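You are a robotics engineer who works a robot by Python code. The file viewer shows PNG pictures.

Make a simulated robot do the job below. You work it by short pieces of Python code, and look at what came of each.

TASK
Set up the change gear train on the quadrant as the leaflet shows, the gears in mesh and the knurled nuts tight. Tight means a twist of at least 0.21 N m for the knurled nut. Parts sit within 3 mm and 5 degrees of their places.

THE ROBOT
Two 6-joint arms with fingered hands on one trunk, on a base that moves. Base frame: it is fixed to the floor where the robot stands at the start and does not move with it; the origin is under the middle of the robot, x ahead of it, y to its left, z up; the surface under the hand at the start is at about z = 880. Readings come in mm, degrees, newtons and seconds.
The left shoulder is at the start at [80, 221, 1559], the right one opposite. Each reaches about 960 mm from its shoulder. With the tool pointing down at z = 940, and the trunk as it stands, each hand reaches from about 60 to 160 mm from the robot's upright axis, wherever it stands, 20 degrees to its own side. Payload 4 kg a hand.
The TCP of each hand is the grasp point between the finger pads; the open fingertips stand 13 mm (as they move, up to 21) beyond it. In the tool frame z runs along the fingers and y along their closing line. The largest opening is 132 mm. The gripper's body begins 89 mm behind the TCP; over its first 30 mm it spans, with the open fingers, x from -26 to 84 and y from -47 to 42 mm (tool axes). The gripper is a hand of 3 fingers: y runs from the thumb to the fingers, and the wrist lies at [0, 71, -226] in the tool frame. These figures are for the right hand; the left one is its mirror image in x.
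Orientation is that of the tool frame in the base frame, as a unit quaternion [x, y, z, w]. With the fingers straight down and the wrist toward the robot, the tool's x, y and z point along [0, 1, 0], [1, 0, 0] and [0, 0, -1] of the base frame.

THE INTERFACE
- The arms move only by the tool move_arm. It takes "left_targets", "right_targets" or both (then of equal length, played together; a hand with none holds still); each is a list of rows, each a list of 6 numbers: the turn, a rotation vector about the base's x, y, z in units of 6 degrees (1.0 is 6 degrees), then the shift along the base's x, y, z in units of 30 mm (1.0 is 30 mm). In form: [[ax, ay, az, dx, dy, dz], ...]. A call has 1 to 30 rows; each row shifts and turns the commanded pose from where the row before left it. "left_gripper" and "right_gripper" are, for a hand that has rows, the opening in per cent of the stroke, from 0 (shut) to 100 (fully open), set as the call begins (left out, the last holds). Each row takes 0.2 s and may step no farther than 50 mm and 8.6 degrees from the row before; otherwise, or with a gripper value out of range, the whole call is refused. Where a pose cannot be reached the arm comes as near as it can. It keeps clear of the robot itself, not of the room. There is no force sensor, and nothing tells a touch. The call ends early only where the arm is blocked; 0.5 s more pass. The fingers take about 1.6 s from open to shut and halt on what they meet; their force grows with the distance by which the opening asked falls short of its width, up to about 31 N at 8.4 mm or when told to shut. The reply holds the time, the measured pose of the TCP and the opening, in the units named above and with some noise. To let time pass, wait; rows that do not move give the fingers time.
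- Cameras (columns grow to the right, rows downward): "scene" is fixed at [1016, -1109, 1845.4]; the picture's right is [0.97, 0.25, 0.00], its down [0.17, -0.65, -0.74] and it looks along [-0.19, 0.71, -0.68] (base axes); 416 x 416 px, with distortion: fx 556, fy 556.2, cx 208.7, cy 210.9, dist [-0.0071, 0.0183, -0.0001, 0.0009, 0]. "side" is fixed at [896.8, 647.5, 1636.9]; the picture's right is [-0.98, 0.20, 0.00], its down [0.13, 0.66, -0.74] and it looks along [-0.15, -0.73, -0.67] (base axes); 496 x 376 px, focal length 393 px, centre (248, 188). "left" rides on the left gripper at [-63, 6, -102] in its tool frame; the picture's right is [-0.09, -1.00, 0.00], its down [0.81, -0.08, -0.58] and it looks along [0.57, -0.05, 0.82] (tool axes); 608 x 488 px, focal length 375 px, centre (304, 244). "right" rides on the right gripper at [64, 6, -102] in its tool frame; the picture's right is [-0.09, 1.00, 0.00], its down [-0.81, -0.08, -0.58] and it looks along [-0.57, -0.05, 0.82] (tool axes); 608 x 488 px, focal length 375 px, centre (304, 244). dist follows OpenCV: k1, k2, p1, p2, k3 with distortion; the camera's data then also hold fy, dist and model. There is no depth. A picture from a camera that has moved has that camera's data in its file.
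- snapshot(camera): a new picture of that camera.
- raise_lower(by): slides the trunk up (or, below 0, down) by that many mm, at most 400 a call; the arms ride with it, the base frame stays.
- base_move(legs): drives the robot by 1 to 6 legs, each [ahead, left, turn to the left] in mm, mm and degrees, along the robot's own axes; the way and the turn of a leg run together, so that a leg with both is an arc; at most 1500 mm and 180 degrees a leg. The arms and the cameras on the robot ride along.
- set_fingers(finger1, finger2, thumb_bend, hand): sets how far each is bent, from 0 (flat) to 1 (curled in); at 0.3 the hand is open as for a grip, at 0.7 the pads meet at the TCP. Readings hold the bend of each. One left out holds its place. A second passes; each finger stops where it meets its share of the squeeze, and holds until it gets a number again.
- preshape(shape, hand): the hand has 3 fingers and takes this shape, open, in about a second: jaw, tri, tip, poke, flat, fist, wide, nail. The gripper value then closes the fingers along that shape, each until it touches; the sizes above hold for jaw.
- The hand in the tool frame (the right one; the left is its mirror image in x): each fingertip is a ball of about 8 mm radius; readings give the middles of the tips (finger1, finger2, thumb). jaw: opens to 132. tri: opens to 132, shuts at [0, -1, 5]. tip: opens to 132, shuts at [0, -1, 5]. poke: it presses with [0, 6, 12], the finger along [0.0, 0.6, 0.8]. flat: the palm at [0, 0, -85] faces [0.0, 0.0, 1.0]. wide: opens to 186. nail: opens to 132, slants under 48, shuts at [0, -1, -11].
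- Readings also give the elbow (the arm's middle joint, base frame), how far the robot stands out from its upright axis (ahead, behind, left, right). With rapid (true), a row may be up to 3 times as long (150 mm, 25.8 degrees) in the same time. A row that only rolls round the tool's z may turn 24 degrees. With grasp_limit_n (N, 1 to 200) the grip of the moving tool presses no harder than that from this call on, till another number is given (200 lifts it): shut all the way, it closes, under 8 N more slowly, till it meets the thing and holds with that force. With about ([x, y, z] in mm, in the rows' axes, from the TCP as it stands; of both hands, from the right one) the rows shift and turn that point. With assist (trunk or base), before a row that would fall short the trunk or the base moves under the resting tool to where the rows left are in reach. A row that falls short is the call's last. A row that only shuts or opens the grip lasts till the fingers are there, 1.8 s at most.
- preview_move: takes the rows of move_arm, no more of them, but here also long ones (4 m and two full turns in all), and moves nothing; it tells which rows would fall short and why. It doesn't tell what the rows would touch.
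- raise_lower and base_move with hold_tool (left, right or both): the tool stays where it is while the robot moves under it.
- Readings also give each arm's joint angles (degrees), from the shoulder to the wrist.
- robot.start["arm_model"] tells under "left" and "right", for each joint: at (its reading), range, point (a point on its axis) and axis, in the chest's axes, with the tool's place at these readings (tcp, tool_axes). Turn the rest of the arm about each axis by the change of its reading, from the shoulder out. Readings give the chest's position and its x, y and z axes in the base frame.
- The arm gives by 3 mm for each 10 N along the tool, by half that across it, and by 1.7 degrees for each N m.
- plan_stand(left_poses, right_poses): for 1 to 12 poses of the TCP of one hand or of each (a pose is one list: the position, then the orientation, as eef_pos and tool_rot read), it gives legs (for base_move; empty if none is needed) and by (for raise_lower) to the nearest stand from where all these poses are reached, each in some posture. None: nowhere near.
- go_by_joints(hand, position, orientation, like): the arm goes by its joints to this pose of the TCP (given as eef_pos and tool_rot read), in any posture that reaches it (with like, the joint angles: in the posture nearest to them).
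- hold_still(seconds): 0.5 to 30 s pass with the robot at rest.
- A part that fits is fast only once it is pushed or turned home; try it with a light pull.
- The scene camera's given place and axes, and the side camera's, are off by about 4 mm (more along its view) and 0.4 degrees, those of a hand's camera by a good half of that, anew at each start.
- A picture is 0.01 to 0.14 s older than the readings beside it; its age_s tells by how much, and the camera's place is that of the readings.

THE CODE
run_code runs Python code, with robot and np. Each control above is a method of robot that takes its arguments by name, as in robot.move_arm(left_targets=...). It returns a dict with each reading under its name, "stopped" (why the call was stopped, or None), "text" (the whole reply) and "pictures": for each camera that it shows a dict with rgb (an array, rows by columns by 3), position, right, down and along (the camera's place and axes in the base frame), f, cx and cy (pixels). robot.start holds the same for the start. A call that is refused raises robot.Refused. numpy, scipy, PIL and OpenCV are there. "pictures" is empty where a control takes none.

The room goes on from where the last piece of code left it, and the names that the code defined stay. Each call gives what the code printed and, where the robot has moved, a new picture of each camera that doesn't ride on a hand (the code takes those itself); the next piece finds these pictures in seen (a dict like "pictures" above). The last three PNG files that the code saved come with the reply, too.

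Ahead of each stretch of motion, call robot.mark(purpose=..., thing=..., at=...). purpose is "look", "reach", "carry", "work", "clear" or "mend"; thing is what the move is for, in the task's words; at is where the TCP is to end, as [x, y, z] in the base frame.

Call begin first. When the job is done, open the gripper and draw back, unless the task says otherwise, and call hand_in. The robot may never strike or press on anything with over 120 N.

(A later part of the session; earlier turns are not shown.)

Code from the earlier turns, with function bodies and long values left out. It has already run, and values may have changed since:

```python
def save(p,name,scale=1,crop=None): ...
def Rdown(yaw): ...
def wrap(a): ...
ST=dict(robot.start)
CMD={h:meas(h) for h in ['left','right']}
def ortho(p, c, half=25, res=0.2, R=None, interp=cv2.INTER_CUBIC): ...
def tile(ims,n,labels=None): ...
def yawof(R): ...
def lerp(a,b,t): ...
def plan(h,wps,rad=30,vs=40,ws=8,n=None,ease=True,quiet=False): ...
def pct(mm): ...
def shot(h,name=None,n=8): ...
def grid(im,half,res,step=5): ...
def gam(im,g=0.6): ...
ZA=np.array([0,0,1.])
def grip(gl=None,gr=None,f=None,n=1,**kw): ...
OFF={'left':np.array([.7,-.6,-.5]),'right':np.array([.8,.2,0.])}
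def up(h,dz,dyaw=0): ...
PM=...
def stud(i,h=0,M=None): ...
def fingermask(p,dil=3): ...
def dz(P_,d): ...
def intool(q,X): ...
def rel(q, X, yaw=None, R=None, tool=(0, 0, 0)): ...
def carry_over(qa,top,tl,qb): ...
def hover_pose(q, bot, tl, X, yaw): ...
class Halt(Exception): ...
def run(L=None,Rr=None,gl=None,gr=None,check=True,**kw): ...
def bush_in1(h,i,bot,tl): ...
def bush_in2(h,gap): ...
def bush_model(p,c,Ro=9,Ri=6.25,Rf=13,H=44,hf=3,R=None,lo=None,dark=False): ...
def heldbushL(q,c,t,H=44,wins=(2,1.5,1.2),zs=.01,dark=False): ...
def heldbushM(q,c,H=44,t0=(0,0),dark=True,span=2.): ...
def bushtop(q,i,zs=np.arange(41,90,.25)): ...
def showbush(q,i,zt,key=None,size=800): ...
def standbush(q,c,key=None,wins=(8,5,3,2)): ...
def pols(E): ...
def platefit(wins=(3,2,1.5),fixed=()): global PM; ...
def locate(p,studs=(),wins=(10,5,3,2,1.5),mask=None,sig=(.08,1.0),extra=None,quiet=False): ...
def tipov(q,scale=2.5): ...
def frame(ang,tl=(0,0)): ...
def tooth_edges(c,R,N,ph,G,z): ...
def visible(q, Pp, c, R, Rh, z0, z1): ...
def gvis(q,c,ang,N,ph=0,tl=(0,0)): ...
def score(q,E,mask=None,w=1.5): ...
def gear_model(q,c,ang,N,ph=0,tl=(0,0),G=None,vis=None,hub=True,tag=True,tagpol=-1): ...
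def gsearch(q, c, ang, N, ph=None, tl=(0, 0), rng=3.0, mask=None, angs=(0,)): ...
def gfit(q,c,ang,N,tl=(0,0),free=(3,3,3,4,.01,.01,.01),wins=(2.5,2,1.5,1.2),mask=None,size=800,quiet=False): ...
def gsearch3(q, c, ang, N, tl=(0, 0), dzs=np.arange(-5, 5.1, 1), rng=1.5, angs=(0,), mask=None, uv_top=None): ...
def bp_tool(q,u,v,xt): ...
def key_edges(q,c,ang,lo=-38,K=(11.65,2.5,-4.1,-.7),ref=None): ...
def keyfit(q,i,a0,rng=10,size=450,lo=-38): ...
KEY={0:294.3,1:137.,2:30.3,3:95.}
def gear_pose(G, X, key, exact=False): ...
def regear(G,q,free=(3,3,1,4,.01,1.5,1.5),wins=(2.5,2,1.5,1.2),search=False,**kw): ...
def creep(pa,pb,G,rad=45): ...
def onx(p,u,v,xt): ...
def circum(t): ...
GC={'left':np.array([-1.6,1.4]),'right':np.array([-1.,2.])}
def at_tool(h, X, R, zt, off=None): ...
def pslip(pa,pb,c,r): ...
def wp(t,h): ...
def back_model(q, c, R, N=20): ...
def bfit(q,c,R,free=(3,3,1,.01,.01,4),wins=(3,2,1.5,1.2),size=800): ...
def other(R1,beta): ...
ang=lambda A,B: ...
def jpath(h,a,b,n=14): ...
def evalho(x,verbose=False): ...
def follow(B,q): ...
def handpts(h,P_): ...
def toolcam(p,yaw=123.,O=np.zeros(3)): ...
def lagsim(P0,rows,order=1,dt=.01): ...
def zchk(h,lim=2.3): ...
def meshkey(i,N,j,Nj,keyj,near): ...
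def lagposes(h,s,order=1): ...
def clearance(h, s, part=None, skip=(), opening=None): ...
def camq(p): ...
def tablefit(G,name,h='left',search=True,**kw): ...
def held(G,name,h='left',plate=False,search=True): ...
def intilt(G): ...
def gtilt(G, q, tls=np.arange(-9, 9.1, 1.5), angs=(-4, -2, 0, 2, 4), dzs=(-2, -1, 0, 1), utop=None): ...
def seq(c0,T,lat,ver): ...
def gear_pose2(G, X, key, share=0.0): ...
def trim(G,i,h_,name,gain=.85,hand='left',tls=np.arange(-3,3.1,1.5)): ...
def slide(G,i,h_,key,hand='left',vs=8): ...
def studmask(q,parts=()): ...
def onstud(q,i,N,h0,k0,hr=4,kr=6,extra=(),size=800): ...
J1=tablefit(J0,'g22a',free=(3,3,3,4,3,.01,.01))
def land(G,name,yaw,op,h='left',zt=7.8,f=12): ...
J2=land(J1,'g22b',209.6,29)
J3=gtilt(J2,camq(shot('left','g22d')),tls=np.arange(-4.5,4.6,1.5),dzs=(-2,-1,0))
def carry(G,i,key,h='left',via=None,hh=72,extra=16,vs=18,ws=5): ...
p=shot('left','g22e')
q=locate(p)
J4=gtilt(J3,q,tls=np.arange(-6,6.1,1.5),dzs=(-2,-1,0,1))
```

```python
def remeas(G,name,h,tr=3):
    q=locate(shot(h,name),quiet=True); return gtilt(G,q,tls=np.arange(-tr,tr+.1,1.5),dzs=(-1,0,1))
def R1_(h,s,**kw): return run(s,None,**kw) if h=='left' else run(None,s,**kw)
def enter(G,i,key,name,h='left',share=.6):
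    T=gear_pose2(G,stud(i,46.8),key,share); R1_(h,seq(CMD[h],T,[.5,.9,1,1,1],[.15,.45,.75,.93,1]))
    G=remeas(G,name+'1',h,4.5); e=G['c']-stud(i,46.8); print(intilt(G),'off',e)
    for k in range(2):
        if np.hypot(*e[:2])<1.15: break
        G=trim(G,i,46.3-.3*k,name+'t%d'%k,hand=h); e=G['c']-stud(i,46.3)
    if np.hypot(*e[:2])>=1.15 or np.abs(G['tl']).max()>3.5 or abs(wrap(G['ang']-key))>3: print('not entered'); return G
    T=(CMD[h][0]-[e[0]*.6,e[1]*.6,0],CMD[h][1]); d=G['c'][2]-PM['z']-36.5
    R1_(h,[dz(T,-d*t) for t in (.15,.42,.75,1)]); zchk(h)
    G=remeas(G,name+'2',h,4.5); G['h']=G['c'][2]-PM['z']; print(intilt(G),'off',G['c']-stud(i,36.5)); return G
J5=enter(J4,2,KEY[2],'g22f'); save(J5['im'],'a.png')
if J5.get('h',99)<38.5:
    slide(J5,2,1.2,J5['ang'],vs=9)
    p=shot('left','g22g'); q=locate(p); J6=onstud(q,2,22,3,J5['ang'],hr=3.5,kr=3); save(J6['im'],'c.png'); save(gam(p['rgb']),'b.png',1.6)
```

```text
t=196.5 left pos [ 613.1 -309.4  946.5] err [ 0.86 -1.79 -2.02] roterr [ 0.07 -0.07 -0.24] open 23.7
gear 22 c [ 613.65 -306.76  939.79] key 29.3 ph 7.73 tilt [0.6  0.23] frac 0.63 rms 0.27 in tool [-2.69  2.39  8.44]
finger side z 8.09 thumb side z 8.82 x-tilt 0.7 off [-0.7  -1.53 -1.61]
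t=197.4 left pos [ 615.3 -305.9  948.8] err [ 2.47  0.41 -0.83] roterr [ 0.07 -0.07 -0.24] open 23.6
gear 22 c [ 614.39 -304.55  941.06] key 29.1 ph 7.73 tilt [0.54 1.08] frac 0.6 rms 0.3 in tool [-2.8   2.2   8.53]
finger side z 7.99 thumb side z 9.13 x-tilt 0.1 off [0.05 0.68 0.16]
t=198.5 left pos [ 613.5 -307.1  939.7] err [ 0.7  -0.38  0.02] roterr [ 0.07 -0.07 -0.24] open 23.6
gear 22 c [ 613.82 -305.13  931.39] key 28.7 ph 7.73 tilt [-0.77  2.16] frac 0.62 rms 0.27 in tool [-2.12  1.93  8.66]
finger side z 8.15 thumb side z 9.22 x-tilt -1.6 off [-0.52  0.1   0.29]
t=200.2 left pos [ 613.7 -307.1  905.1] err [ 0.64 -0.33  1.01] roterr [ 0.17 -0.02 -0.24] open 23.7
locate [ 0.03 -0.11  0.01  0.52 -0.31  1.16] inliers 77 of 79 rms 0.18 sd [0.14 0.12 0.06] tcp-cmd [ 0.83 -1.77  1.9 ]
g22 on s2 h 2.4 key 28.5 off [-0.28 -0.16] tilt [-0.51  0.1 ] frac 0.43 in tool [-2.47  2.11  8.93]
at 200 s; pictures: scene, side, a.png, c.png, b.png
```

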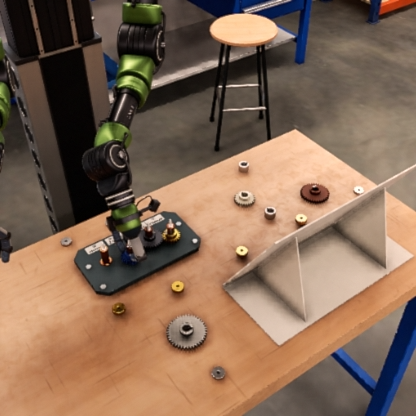

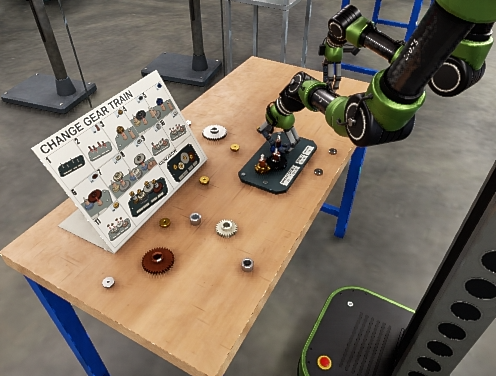

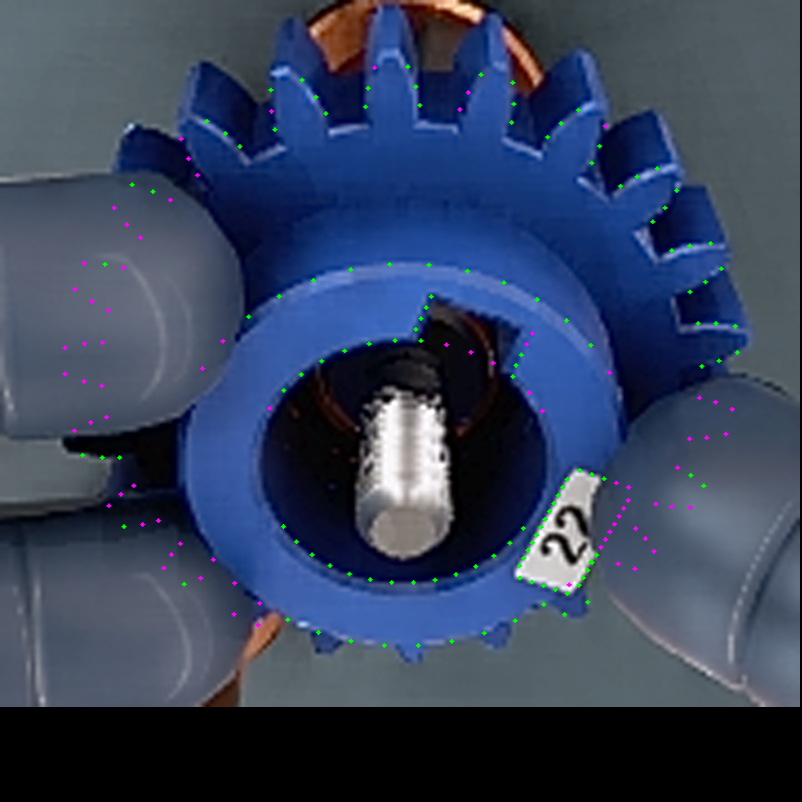

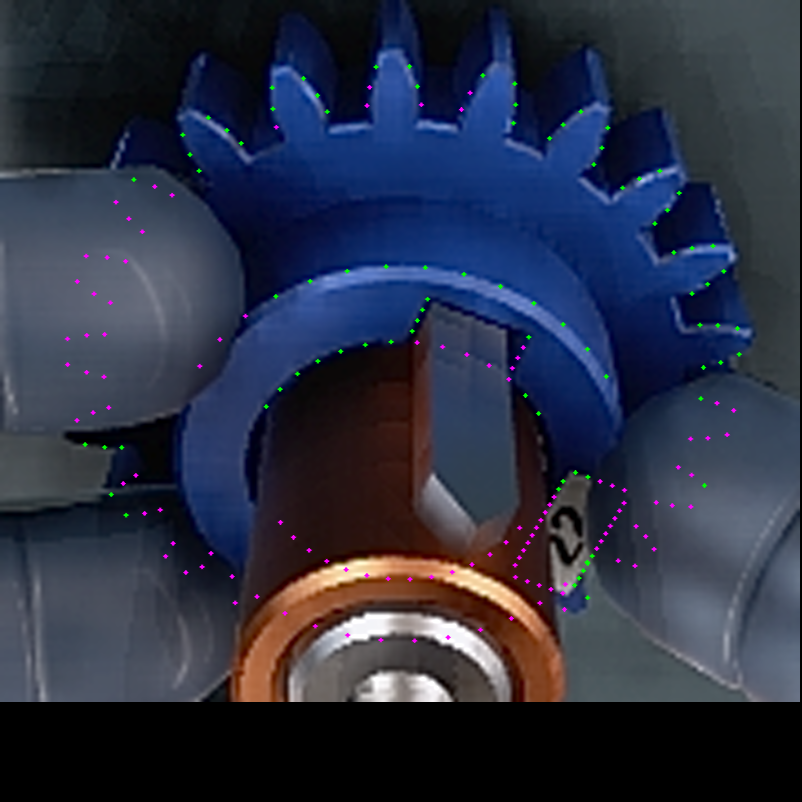

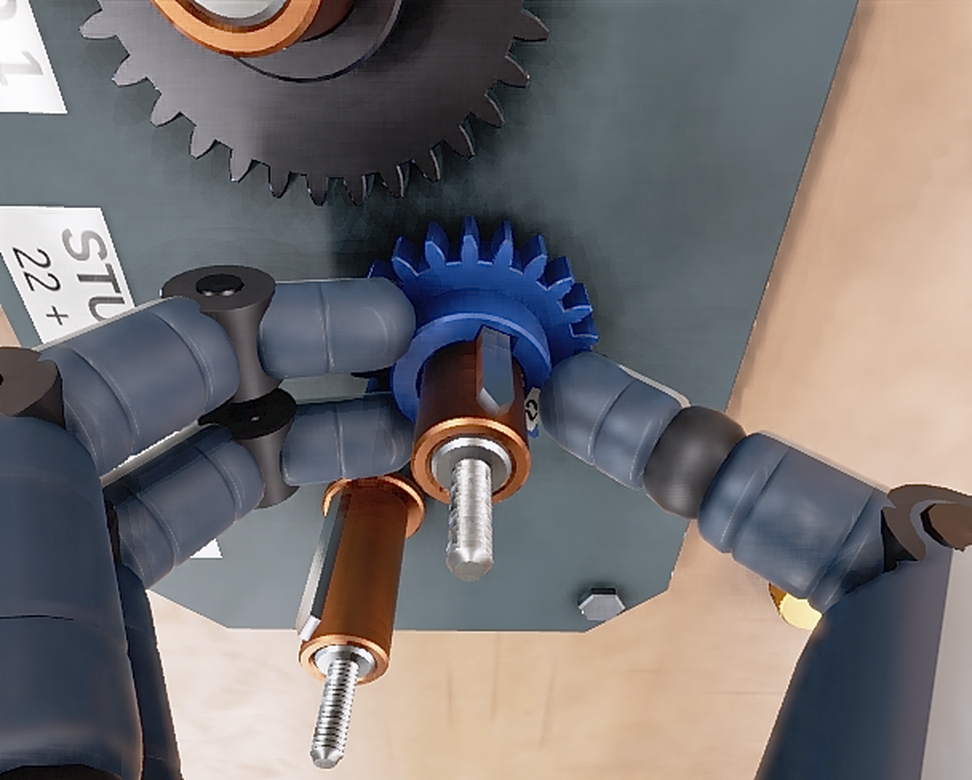

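```python
KEY[2]=28.5
def leave_to(h,X,yaw,zt,thing_done,thing,op=36,lift=92,vs=36,zc=988):
    P1=at_tool(h,X,Rdown(yaw),zt)
    robot.mark(purpose='clear',thing=thing_done,at=[float(x) for x in CMD[h][0]+[0,0,80]])
    grip(**{'gl' if h=='left' else 'gr':pct(op)})
    robot.mark(purpose='reach',thing=thing,at=[float(x) for x in P1[0]])
    s=plan(h,[(np.r_[CMD[h][0][:2],max(CMD[h][0][2]+30,997)],CMD[h][1]),(np.r_[P1[0][:2],zc],P1[1]),P1],rad=[22,45],vs=vs,ws=7)
    assert clearance(h,s)>5
    R1_(h,s)
OFF['left']=np.array([2.,0,-.5])
leave_to('left',[994.5,44,879.3],230,27,'22-tooth gear','36-tooth gear')
p=shot('left','g36a'); qg=camq(p); save(gam(p['rgb']),'b.png',1.6)
c,a=gsearch3(qg,np.array([994.5,44,879.3]),200,36,dzs=[0],rng=4,angs=range(-12,13,3),mask=fingermask(qg))
c,a=gsearch3(qg,c,a,36,dzs=np.arange(-2,2.1,1),rng=1,angs=(-2,-1,0,1,2),mask=fingermask(qg))
L1=gfit(qg,c,a,36,free=(3,3,3,4,3,.01,.01)); save(L1['im'],'a.png')
```

```text
t=201.7 left pos [ 614.5 -306.9  905. ] err [ 1.44 -0.13  0.91] roterr [ 0.17 -0.02 -0.24] open 37.3
left tips [[-12.3, 27.5, -10.5], [11.7, 26.2, -11.4], [-0.3, -27.3, -12.6]] [0.62, 0.64, 0.48]
left rows 21 min margin 32.3 max joint step 8.4
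left clearance {'tips': np.float64(14.1)}
t=206.8 left pos [997.3  46.9 908.5] err [2.67 2.86 1.7 ] roterr [0.04 0.11 0.01] open 36.4
gear 36 c [993.81  43.6  878.57] key 192.2 ph -0.94 tilt [-0. -0.] frac 0.69 rms 0.28 in tool [-1.6   4.45 28.93]
at 207 s; pictures: scene, side, b.png, a.png
```

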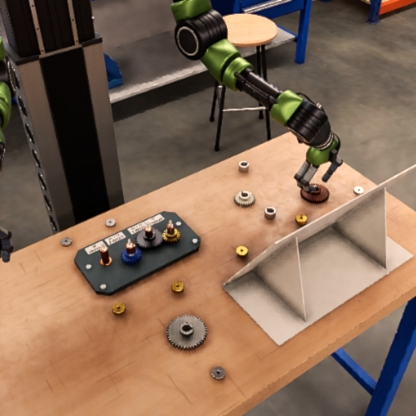

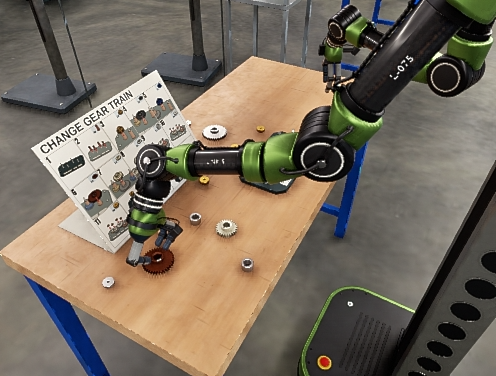

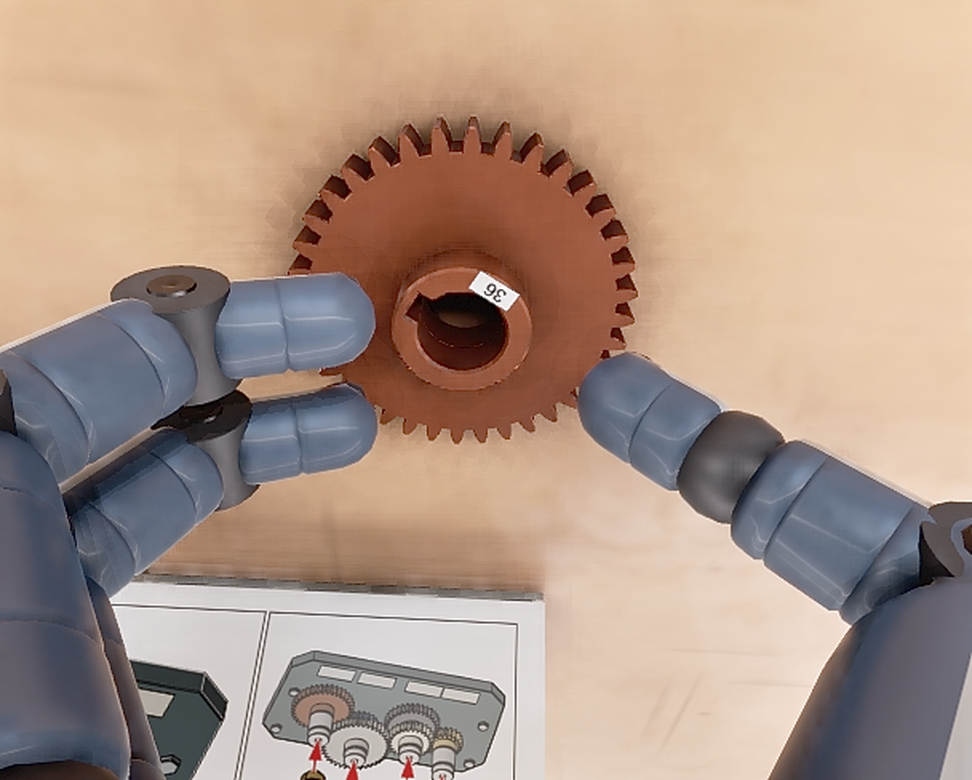

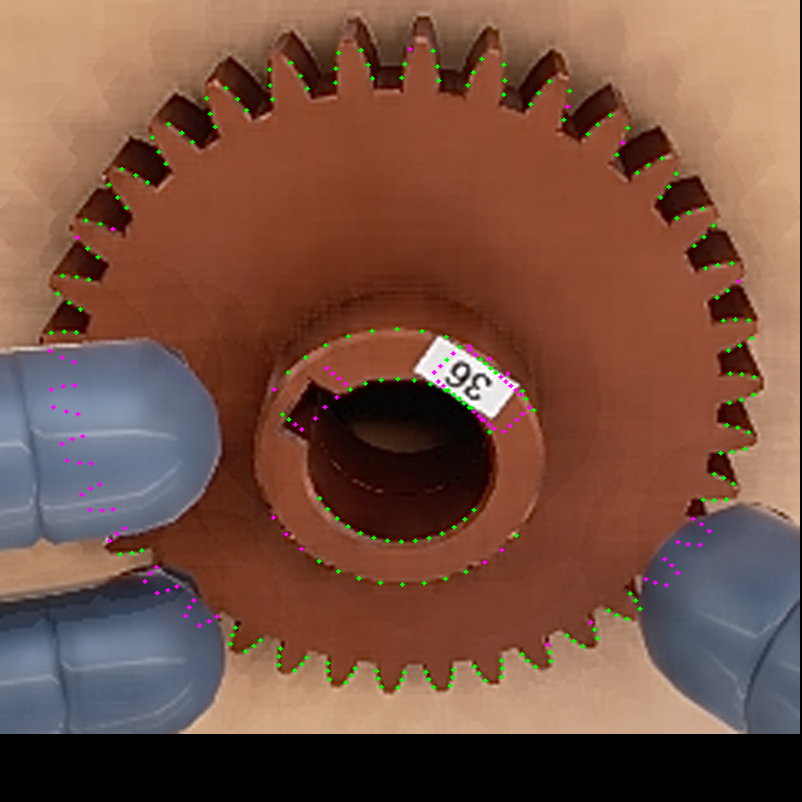

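```python
L1=gfit(qg,L1['c'],201.3,36,free=(3,3,3,4,3,.01,.01),size=600)
assert abs(L1['ph'])<1.2
yaw=126+L1['ang']-KEY[3]; print(yaw)
L2=land(L1,'g36b',yaw,32,f=13)
save(L1['im'],'a.png'); save(L2['im'],'b.png')
```

```text
gear 36 c [993.81  43.6  878.56] key 201.4 ph -0.07 tilt [-0. -0.] frac 0.76 rms 0.25 in tool [-1.61  4.45 28.94]
232.17515773590964
t=208.3 left pos [993.6  44.3 888.3] err [0.34 2.22 2.64] roterr [ 0.11 -0.04 -0.1 ] open 31.9
gear 36 c [993.58  43.52 880.32] key 201.3 ph -0.0 tilt [-0. -0.] frac 0.73 rms 0.23 in tool [-0.32 -0.16  9.08]
t=209.2 left pos [993.3  43.1 887.7] err [0.04 1.02 2.04] roterr [ 0.11 -0.04 -0.24] open 22.8
left tips [[-11.7, 16.9, -11.1], [11.9, 18.1, -10.0], [-0.5, -21.4, -13.3]] [0.7, 0.7, 0.48]
[ 1.   0.4 12.8]
gear 36 c [991.81  42.07 880.05] key 201.4 ph -0.0 tilt [-0.  0.] frac 0.69 rms 0.23 in tool [-0.99  0.56  9.05]
at 209 s; pictures: scene, side, a.png, b.png
```

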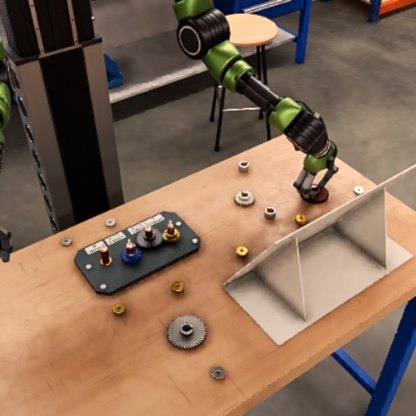

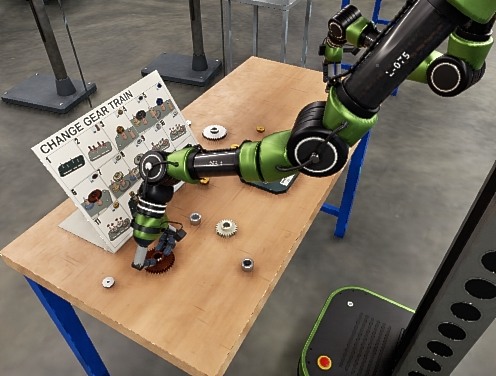

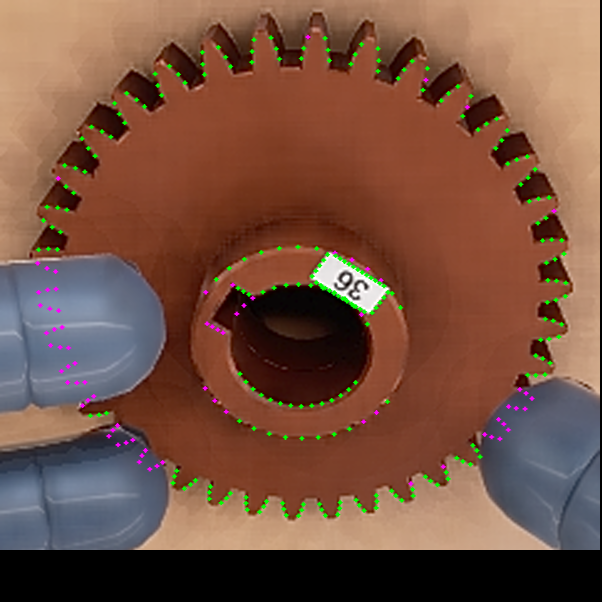

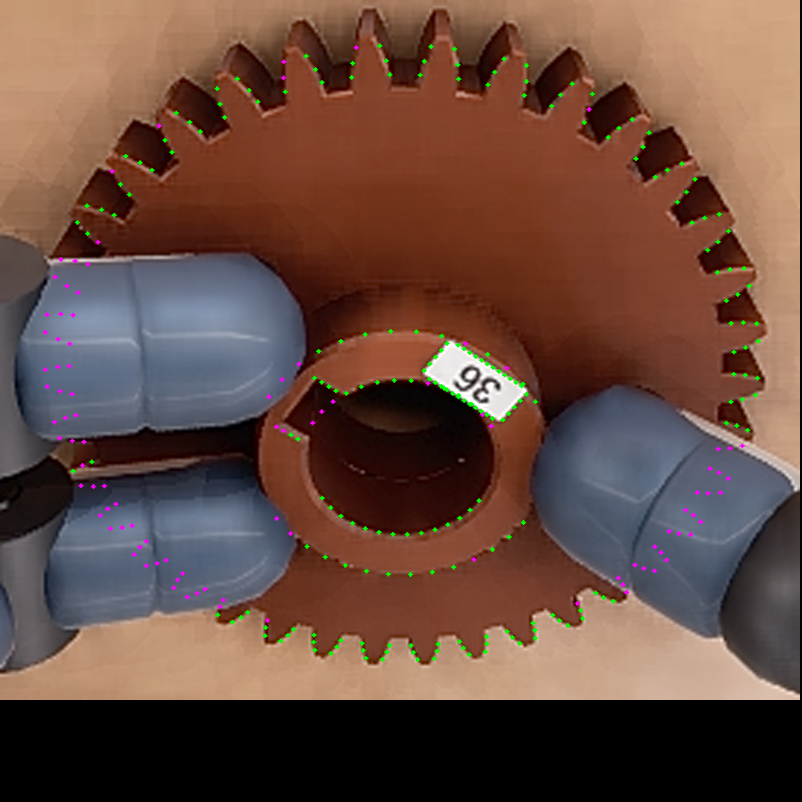

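```python
robot.mark(purpose='carry',thing='36-tooth gear',at=[float(x) for x in stud(3,13)])
run([up('left',d) for d in (2,7,14,22,28,30)])
L3=gtilt(L2,camq(shot('left','g36d')),tls=np.arange(-4.5,4.6,1.5),dzs=(-2,-1,0)); print(intilt(L3),circum(ST['left_fingertips']),ST['left_fingertips'],ST['left_opening'])
save(L3['im'],'a.png')
```

```text
t=210.8 left pos [993.7  41.6 914.7] err [ 0.44 -0.48 -0.96] roterr [-0.03  0.25 -0.24] open 22.1
gear 36 c [992.38  42.51 907.28] key -158.7 ph -0.0 tilt [ 0.63 -0.77] frac 0.69 rms 0.21 in tool [-0.96  1.62  8.42]
finger side z 8.74 thumb side z 8.06 x-tilt -0.2 [-0.7  1.5 12.3] [[-12.2, 18.2, -11.6], [11.9, 17.4, -10.9], [0.7, -19.8, -13.1]] 22.1
at 211 s; pictures: scene, side, a.png
```

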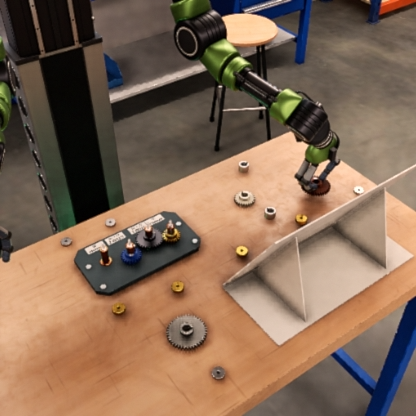

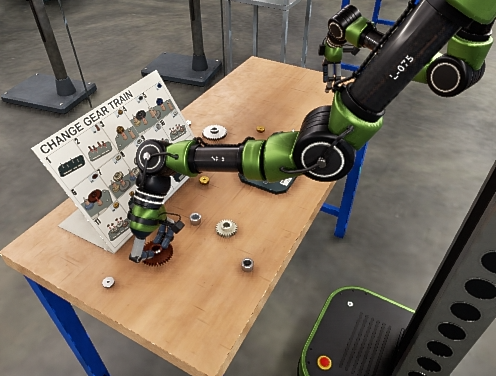

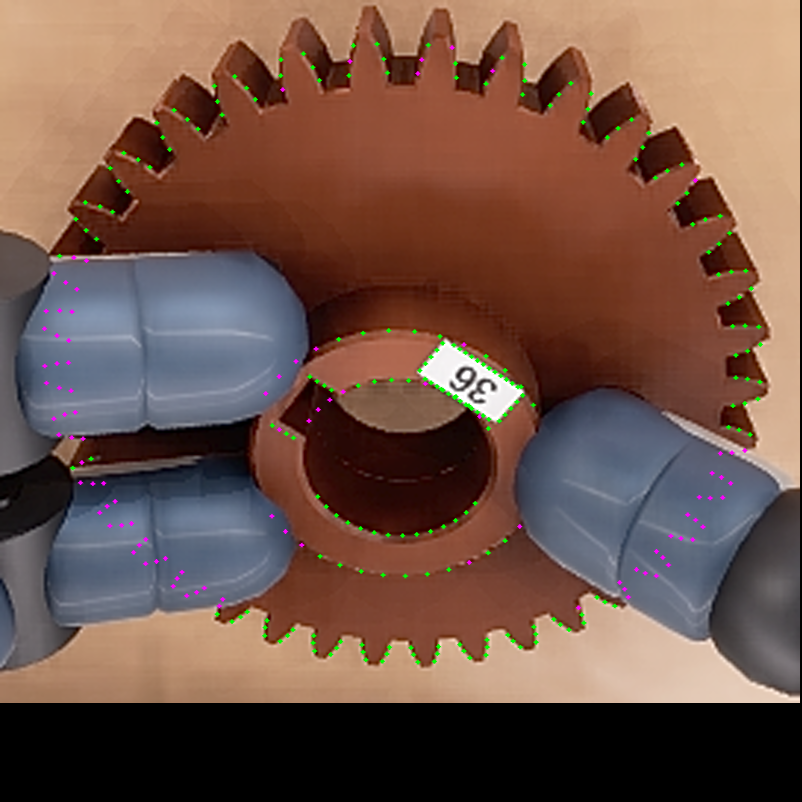

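```python
def carry(G,i,key,h='left',via=None,hh=72,extra=16,vs=18,ws=5,far=150):
    Rl=gear_pose(G,stud(i,hh),key)[1]; R=lerp((ZA,Rdown(yawof(Rl))),(ZA,Rl),.4)[1]; b=intool(G['q'],G['c']); hov=(stud(i,hh)-R@b-OFF[h],R)
    c0=CMD[h]; d=np.linalg.norm(hov[0][:2]-c0[0][:2]); t=max(0,1-far/d)
    mid=lerp(c0,hov,t); mid=(np.r_[mid[0][:2] if via is None else via,hov[0][2]+extra],mid[1])
    s=plan(h,[mid,dz(hov,extra),hov],rad=[35,10],vs=vs,ws=ws); print('yaw',round(yawof(R),1))
    assert clearance(h,s,part=(G['N']+2 if G['N'] else 14.6,b[2],3),skip=(i,))>7
    R1_(h,s)
OFF['left']=np.array([1.2,-1.2,0.])
carry(L3,3,KEY[3],far=300,vs=25,ws=5)
p=shot('left','g36e'); q=locate(p); L4=gtilt(L3,q,tls=np.arange(-6,6.1,1.5),dzs=(-2,-1,0,1)); print(intilt(L4),'off',L4['c']-stud(3,72))
save(L4['im'],'a.png'); save(gam(p['rgb']),'b.png',1.6)
```

```text
left rows 27 min margin 34.1 max joint step 5.0
yaw 126.1
left clearance {'tips': np.float64(23.9), 'part': np.float64(12.5)}
t=217.4 left pos [ 562.8 -330.   976. ] err [2.22 0.6  0.99] roterr [-0.07  0.42  0.05] open 21.6
locate [-0.06  0.    0.   -0.5  -0.2   1.38] inliers 86 of 86 rms 0.16 sd [0.26 0.25 0.11] tcp-cmd [2.54 0.63 0.63]
gear 36 c [ 562.36 -328.66  967.28] key 95.4 ph -0.0 tilt [0.07 0.69] frac 0.64 rms 0.21 in tool [-0.16  1.45  8.37]
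finger side z 8.34 thumb side z 8.40 x-tilt -0.6 off [0.79 1.21 0.68]
at 217 s; pictures: scene, side, a.png, b.png
```

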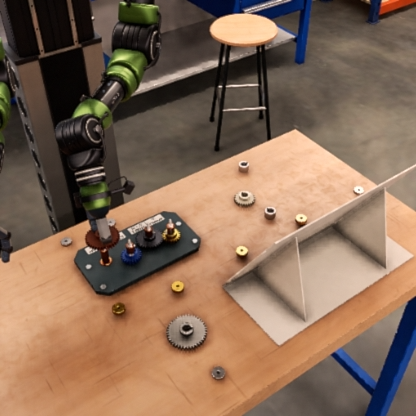

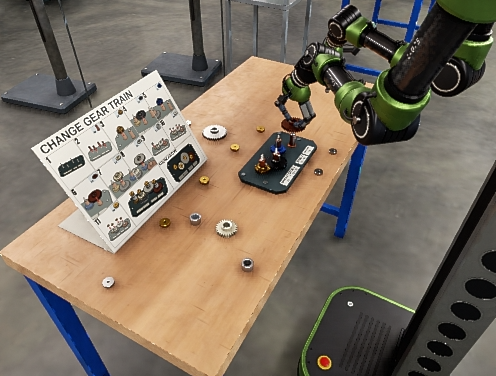

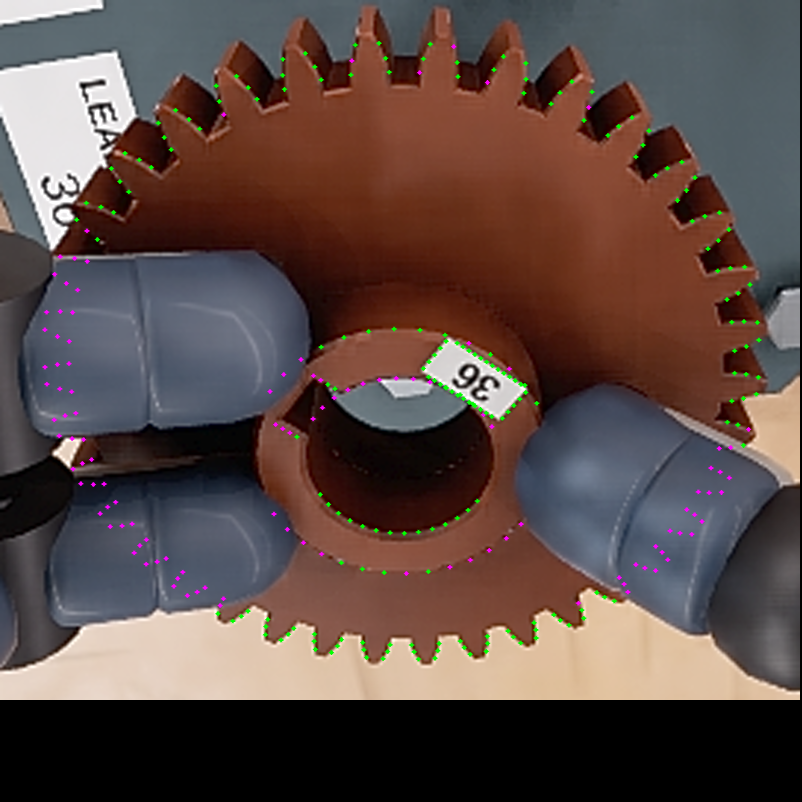

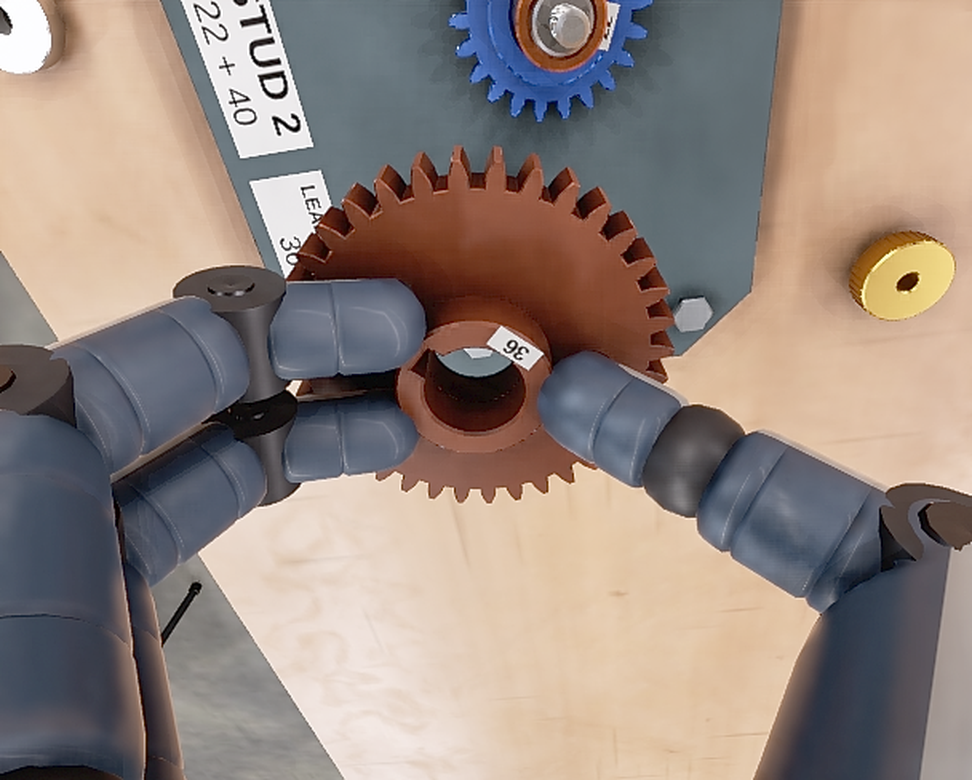

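```python
def enter(G,i,key,name,h='left',share=.6):
    e=G['c']-stud(i,46.8); T=gear_pose2(G,stud(i,47.3)+e*[.35,.35,0],key,share); R1_(h,seq(CMD[h],T,[.5,.9,1,1,1],[.15,.45,.75,.93,1]))
    G=remeas(G,name+'1',h,4.5); e=G['c']-stud(i,46.8); print(intilt(G),'off',e)
    for k in range(2):
        if np.hypot(*e[:2])<1.15: break
        G=trim(G,i,min(46.3-.3*k,G['c'][2]-PM['z']),name+'t%d'%k,gain=.65,hand=h); e=G['c']-stud(i,46.3)
    if np.hypot(*e[:2])>=1.15 or np.abs(G['tl']).max()>3.5 or abs(wrap(G['ang']-key))>3: print('not entered'); return G
    T=(CMD[h][0]-[e[0]*.5,e[1]*.5,0],CMD[h][1]); d=G['c'][2]-PM['z']-36.5
    R1_(h,[dz(T,-d*t) for t in (.15,.42,.75,1)]); zchk(h)
    G=remeas(G,name+'2',h,4.5); G['h']=G['c'][2]-PM['z']; print(intilt(G),'off',G['c']-stud(i,36.5)); return G
N22=onstud(q,2,22,2.5,28.5,hr=1,kr=4,size=600)
L5=enter(L4,3,KEY[3],'g36f')
if L5.get('h',99)<38.5:
    N22=onstud(L5['q'],2,22,2.5,N22['ang'],hr=1,kr=3,size=600); mk=meshkey(3,36,2,22,N22['ang'],L5['ang']); print('mesh',mk)
    slide(L5,3,16,mk)
    p=shot('left','g36g'); q=locate(p); L6=onstud(q,3,36,15.5,mk,hr=3,kr=4,size=600); N22=onstud(q,2,22,2.5,N22['ang'],hr=1,kr=3,size=600); print('mesh',meshkey(3,36,2,22,N22['ang'],L6['ang']))
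    save(tile([L6['im'],N22['im']],2),'a.png'); save(gam(p['rgb']),'b.png',1.6)
```

```text
g22 on s2 h 1.1 key 30.8 off [0.08 0.21] tilt [ 1.01 -1.13] frac 0.39 in tool [-56.05 -10.56  79.99]
t=218.8 left pos [ 561.8 -328.9  947.2] err [ 1.81  2.47 -2.44] roterr [0.   0.14 0.2 ] open 21.6
gear 36 c [ 562.35 -328.12  939.91] key 95.3 ph -0.0 tilt [-0.21  0.07] frac 0.68 rms 0.24 in tool [-0.33  1.    8.58]
finger side z 8.61 thumb side z 8.55 x-tilt -0.5 off [ 0.77  1.75 -1.49]
t=219.5 left pos [ 561.7 -329.5  949. ] err [ 2.21  3.01 -0.64] roterr [-0.11  0.1   0.2 ] open 21.6
gear 36 c [ 561.7  -329.04  940.65] key 95.3 ph -0.0 tilt [-0.23  0.09] frac 0.67 rms 0.23 in tool [-0.28  1.04  8.61]
finger side z 8.64 thumb side z 8.58 x-tilt -0.6 off [0.12 0.83 0.74]
t=220.7 left pos [ 561.5 -331.3  940.3] err [2.07 1.62 0.21] roterr [-0.14  0.21  0.2 ] open 21.6
gear 36 c [ 560.96 -330.62  931.86] key 95.4 ph -0.0 tilt [-0.3   0.11] frac 0.67 rms 0.23 in tool [-0.19  0.96  8.57]
finger side z 8.61 thumb side z 8.52 x-tilt -0.6 off [-0.61 -0.75  0.76]
g22 on s2 h 1.3 key 30.5 off [ 0.32 -0.08] tilt [-0.03 -1.79] frac 0.26 in tool [-58.29 -10.01  44.9 ]
mesh 91.9382036457264
t=222.0 left pos [ 560.6 -331.7  918.7] err [ 0.92  0.87 -0.13] roterr [-0.09  0.11  0.04] open 21.6
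locate [ 0.    0.06  0.05 -0.28  0.15  0.42] inliers 82 of 82 rms 0.16 sd [0.17 0.18 0.07] tcp-cmd [0.88 1.44 0.4 ]
g36 on s3 h 15.8 key 91.9 off [-1.22 -0.33] tilt [-0.64 -0.04] frac 0.51 in tool [-0.27  0.91  8.81]
g22 on s2 h 1.0 key 30.7 off [-0.   -0.05] tilt [-1.09 -0.57] frac 0.25 in tool [-59.1   -7.05  24.02]
mesh 91.81994339210999
at 222 s; pictures: scene, side, a.png, b.png
```

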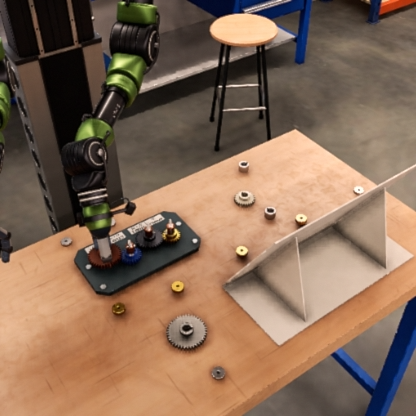

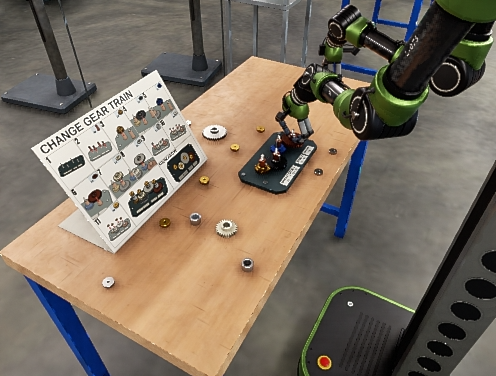

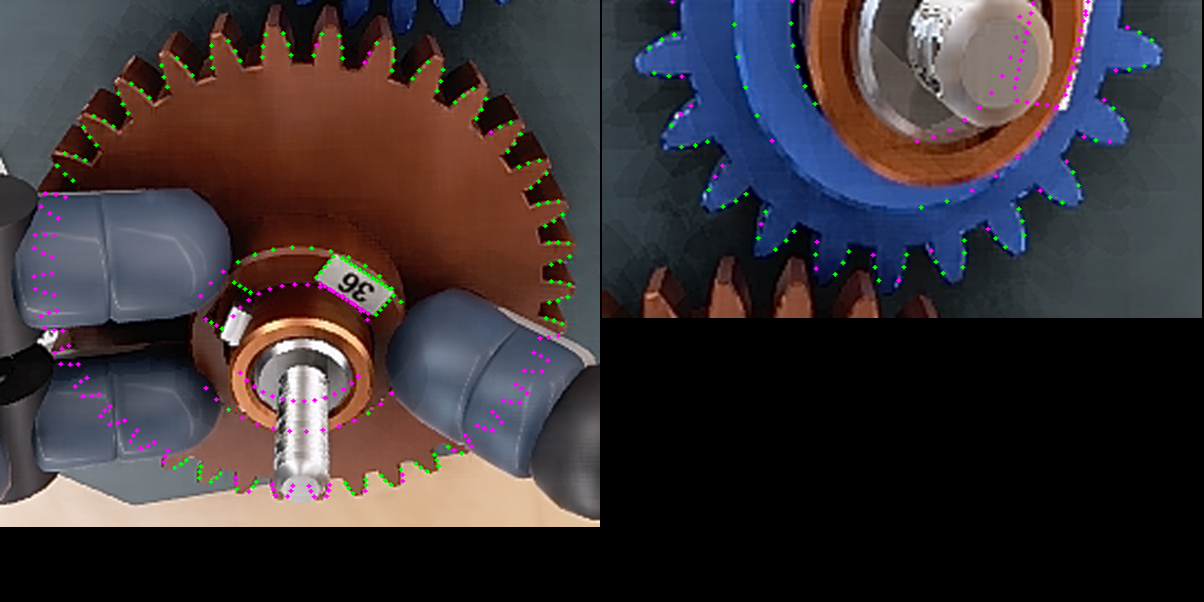

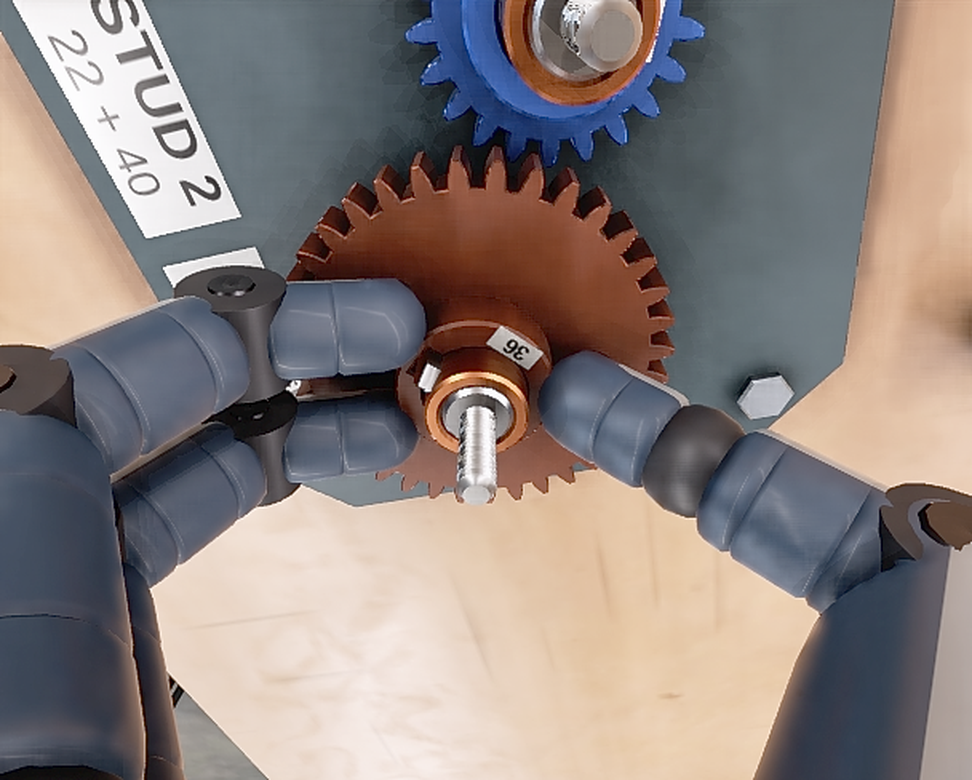

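```python
slide(L6,3,1.2,91.8,vs=4.5)
p=shot('left','g36h'); q=locate(p); L7=onstud(q,3,36,3,91.8,hr=3.5,kr=3,size=600); N22=onstud(q,2,22,2.5,N22['ang'],hr=1,kr=3,size=600); print('mesh',meshkey(3,36,2,22,N22['ang'],L7['ang']))
save(tile([L7['im'],N22['im']],2),'a.png'); save(gam(p['rgb']),'b.png',1.6)
```

```text
t=223.3 left pos [ 561.7 -331.   906.6] err [1.41 1.4  2.39] roterr [-0.09  0.11  0.17] open 21.6
CAUGHT? z give 2.3917670613294604
locate [-0.04  0.02 -0.04  0.55  0.02  0.35] inliers 76 of 77 rms 0.17 sd [0.15 0.16 0.06] tcp-cmd [1.42 1.36 2.05]
g36 on s3 h 2.9 key 91.6 off [-0.05 -0.35] tilt [-0.18  0.04] frac 0.49 in tool [-0.23  0.79  8.74]
g22 on s2 h 1.2 key 31.6 off [ 0.03 -0.27] tilt [-1.45 -0.17] frac 0.28 in tool [-58.09  -6.6   10.8 ]
mesh 91.26338636634716
at 223 s; pictures: scene, side, a.png, b.png
```

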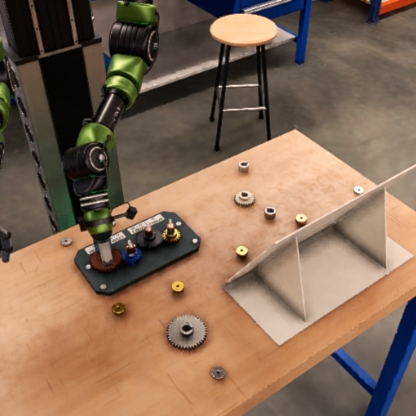

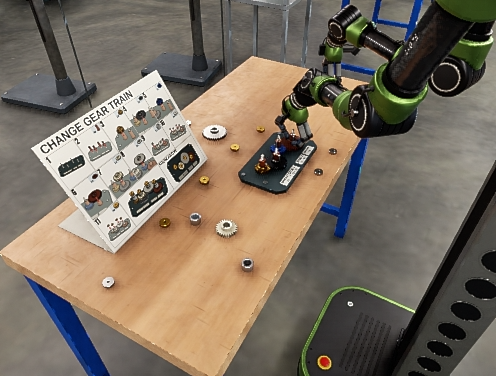

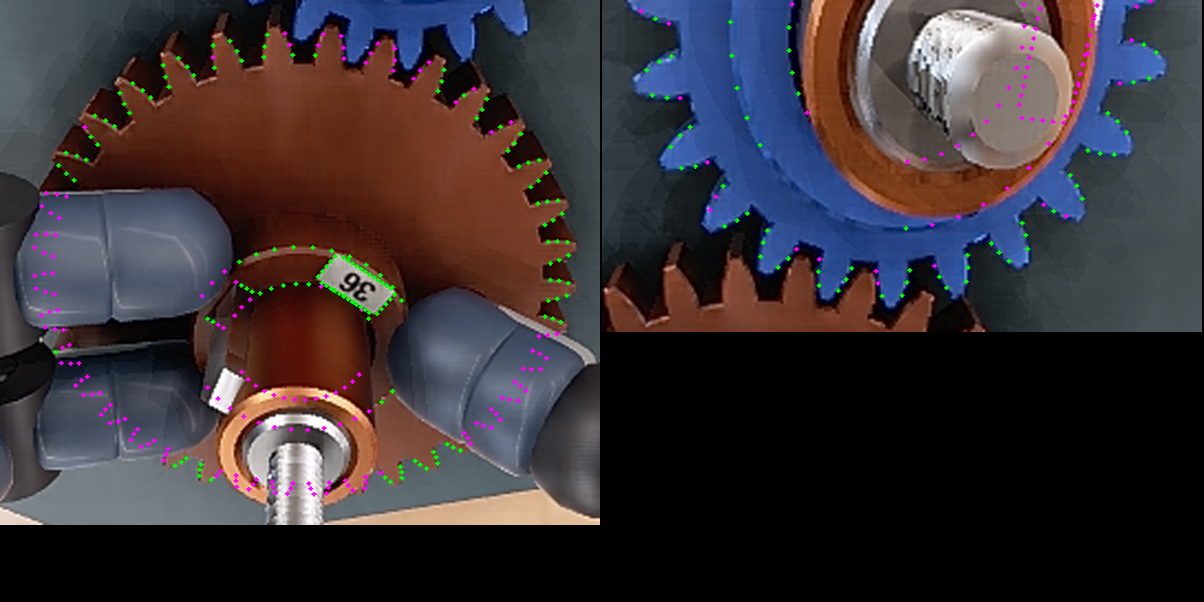

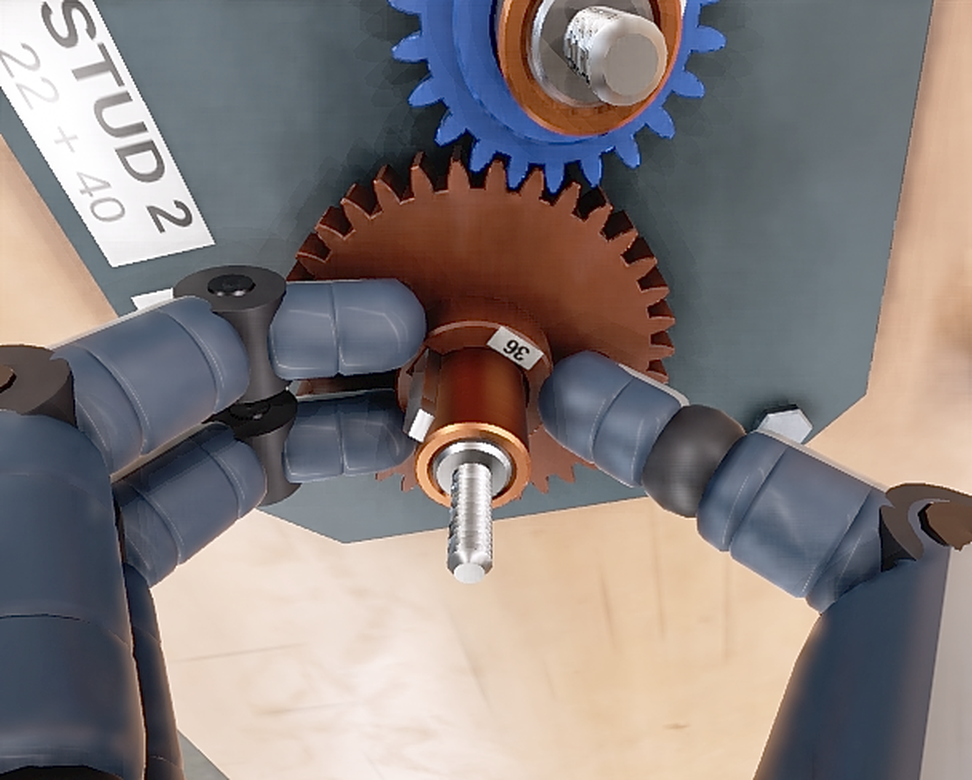

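```python
KEY[3]=91.6; KEY[2]=31.
OFF['left']=np.array([2.,0,.3])
leave_to('left',[820.5,-25.4,879.3],160,27,'36-tooth gear','26-tooth gear')
p=shot('left','g26a'); qg=camq(p); save(gam(p['rgb'],1.3),'b.png',1.6)
save(grid(gam(ortho(qg,np.array([820.5,-25.4,899.3]),20,.05),1.5),20,.05,5),'a.png')
```

```text
t=225.0 left pos [ 563.1 -331.1  903.3] err [ 2.81  1.3  -0.91] roterr [-0.09  0.11  0.17] open 30.7
left tips [[-11.3, 20.3, -12.8], [11.7, 22.3, -13.7], [0.2, -22.2, -14.9]] [0.69, 0.68, 0.48]
left rows 18 min margin 19.4 max joint step 8.2
left clearance {'tips': np.float64(7.6)}
t=230.3 left pos [819.5 -25.2 905.1] err [ 0.23  2.18 -0.9 ] roterr [-0.12 -0.23 -0.04] open 36.1
at 230 s; pictures: scene, side, b.png, a.png
```

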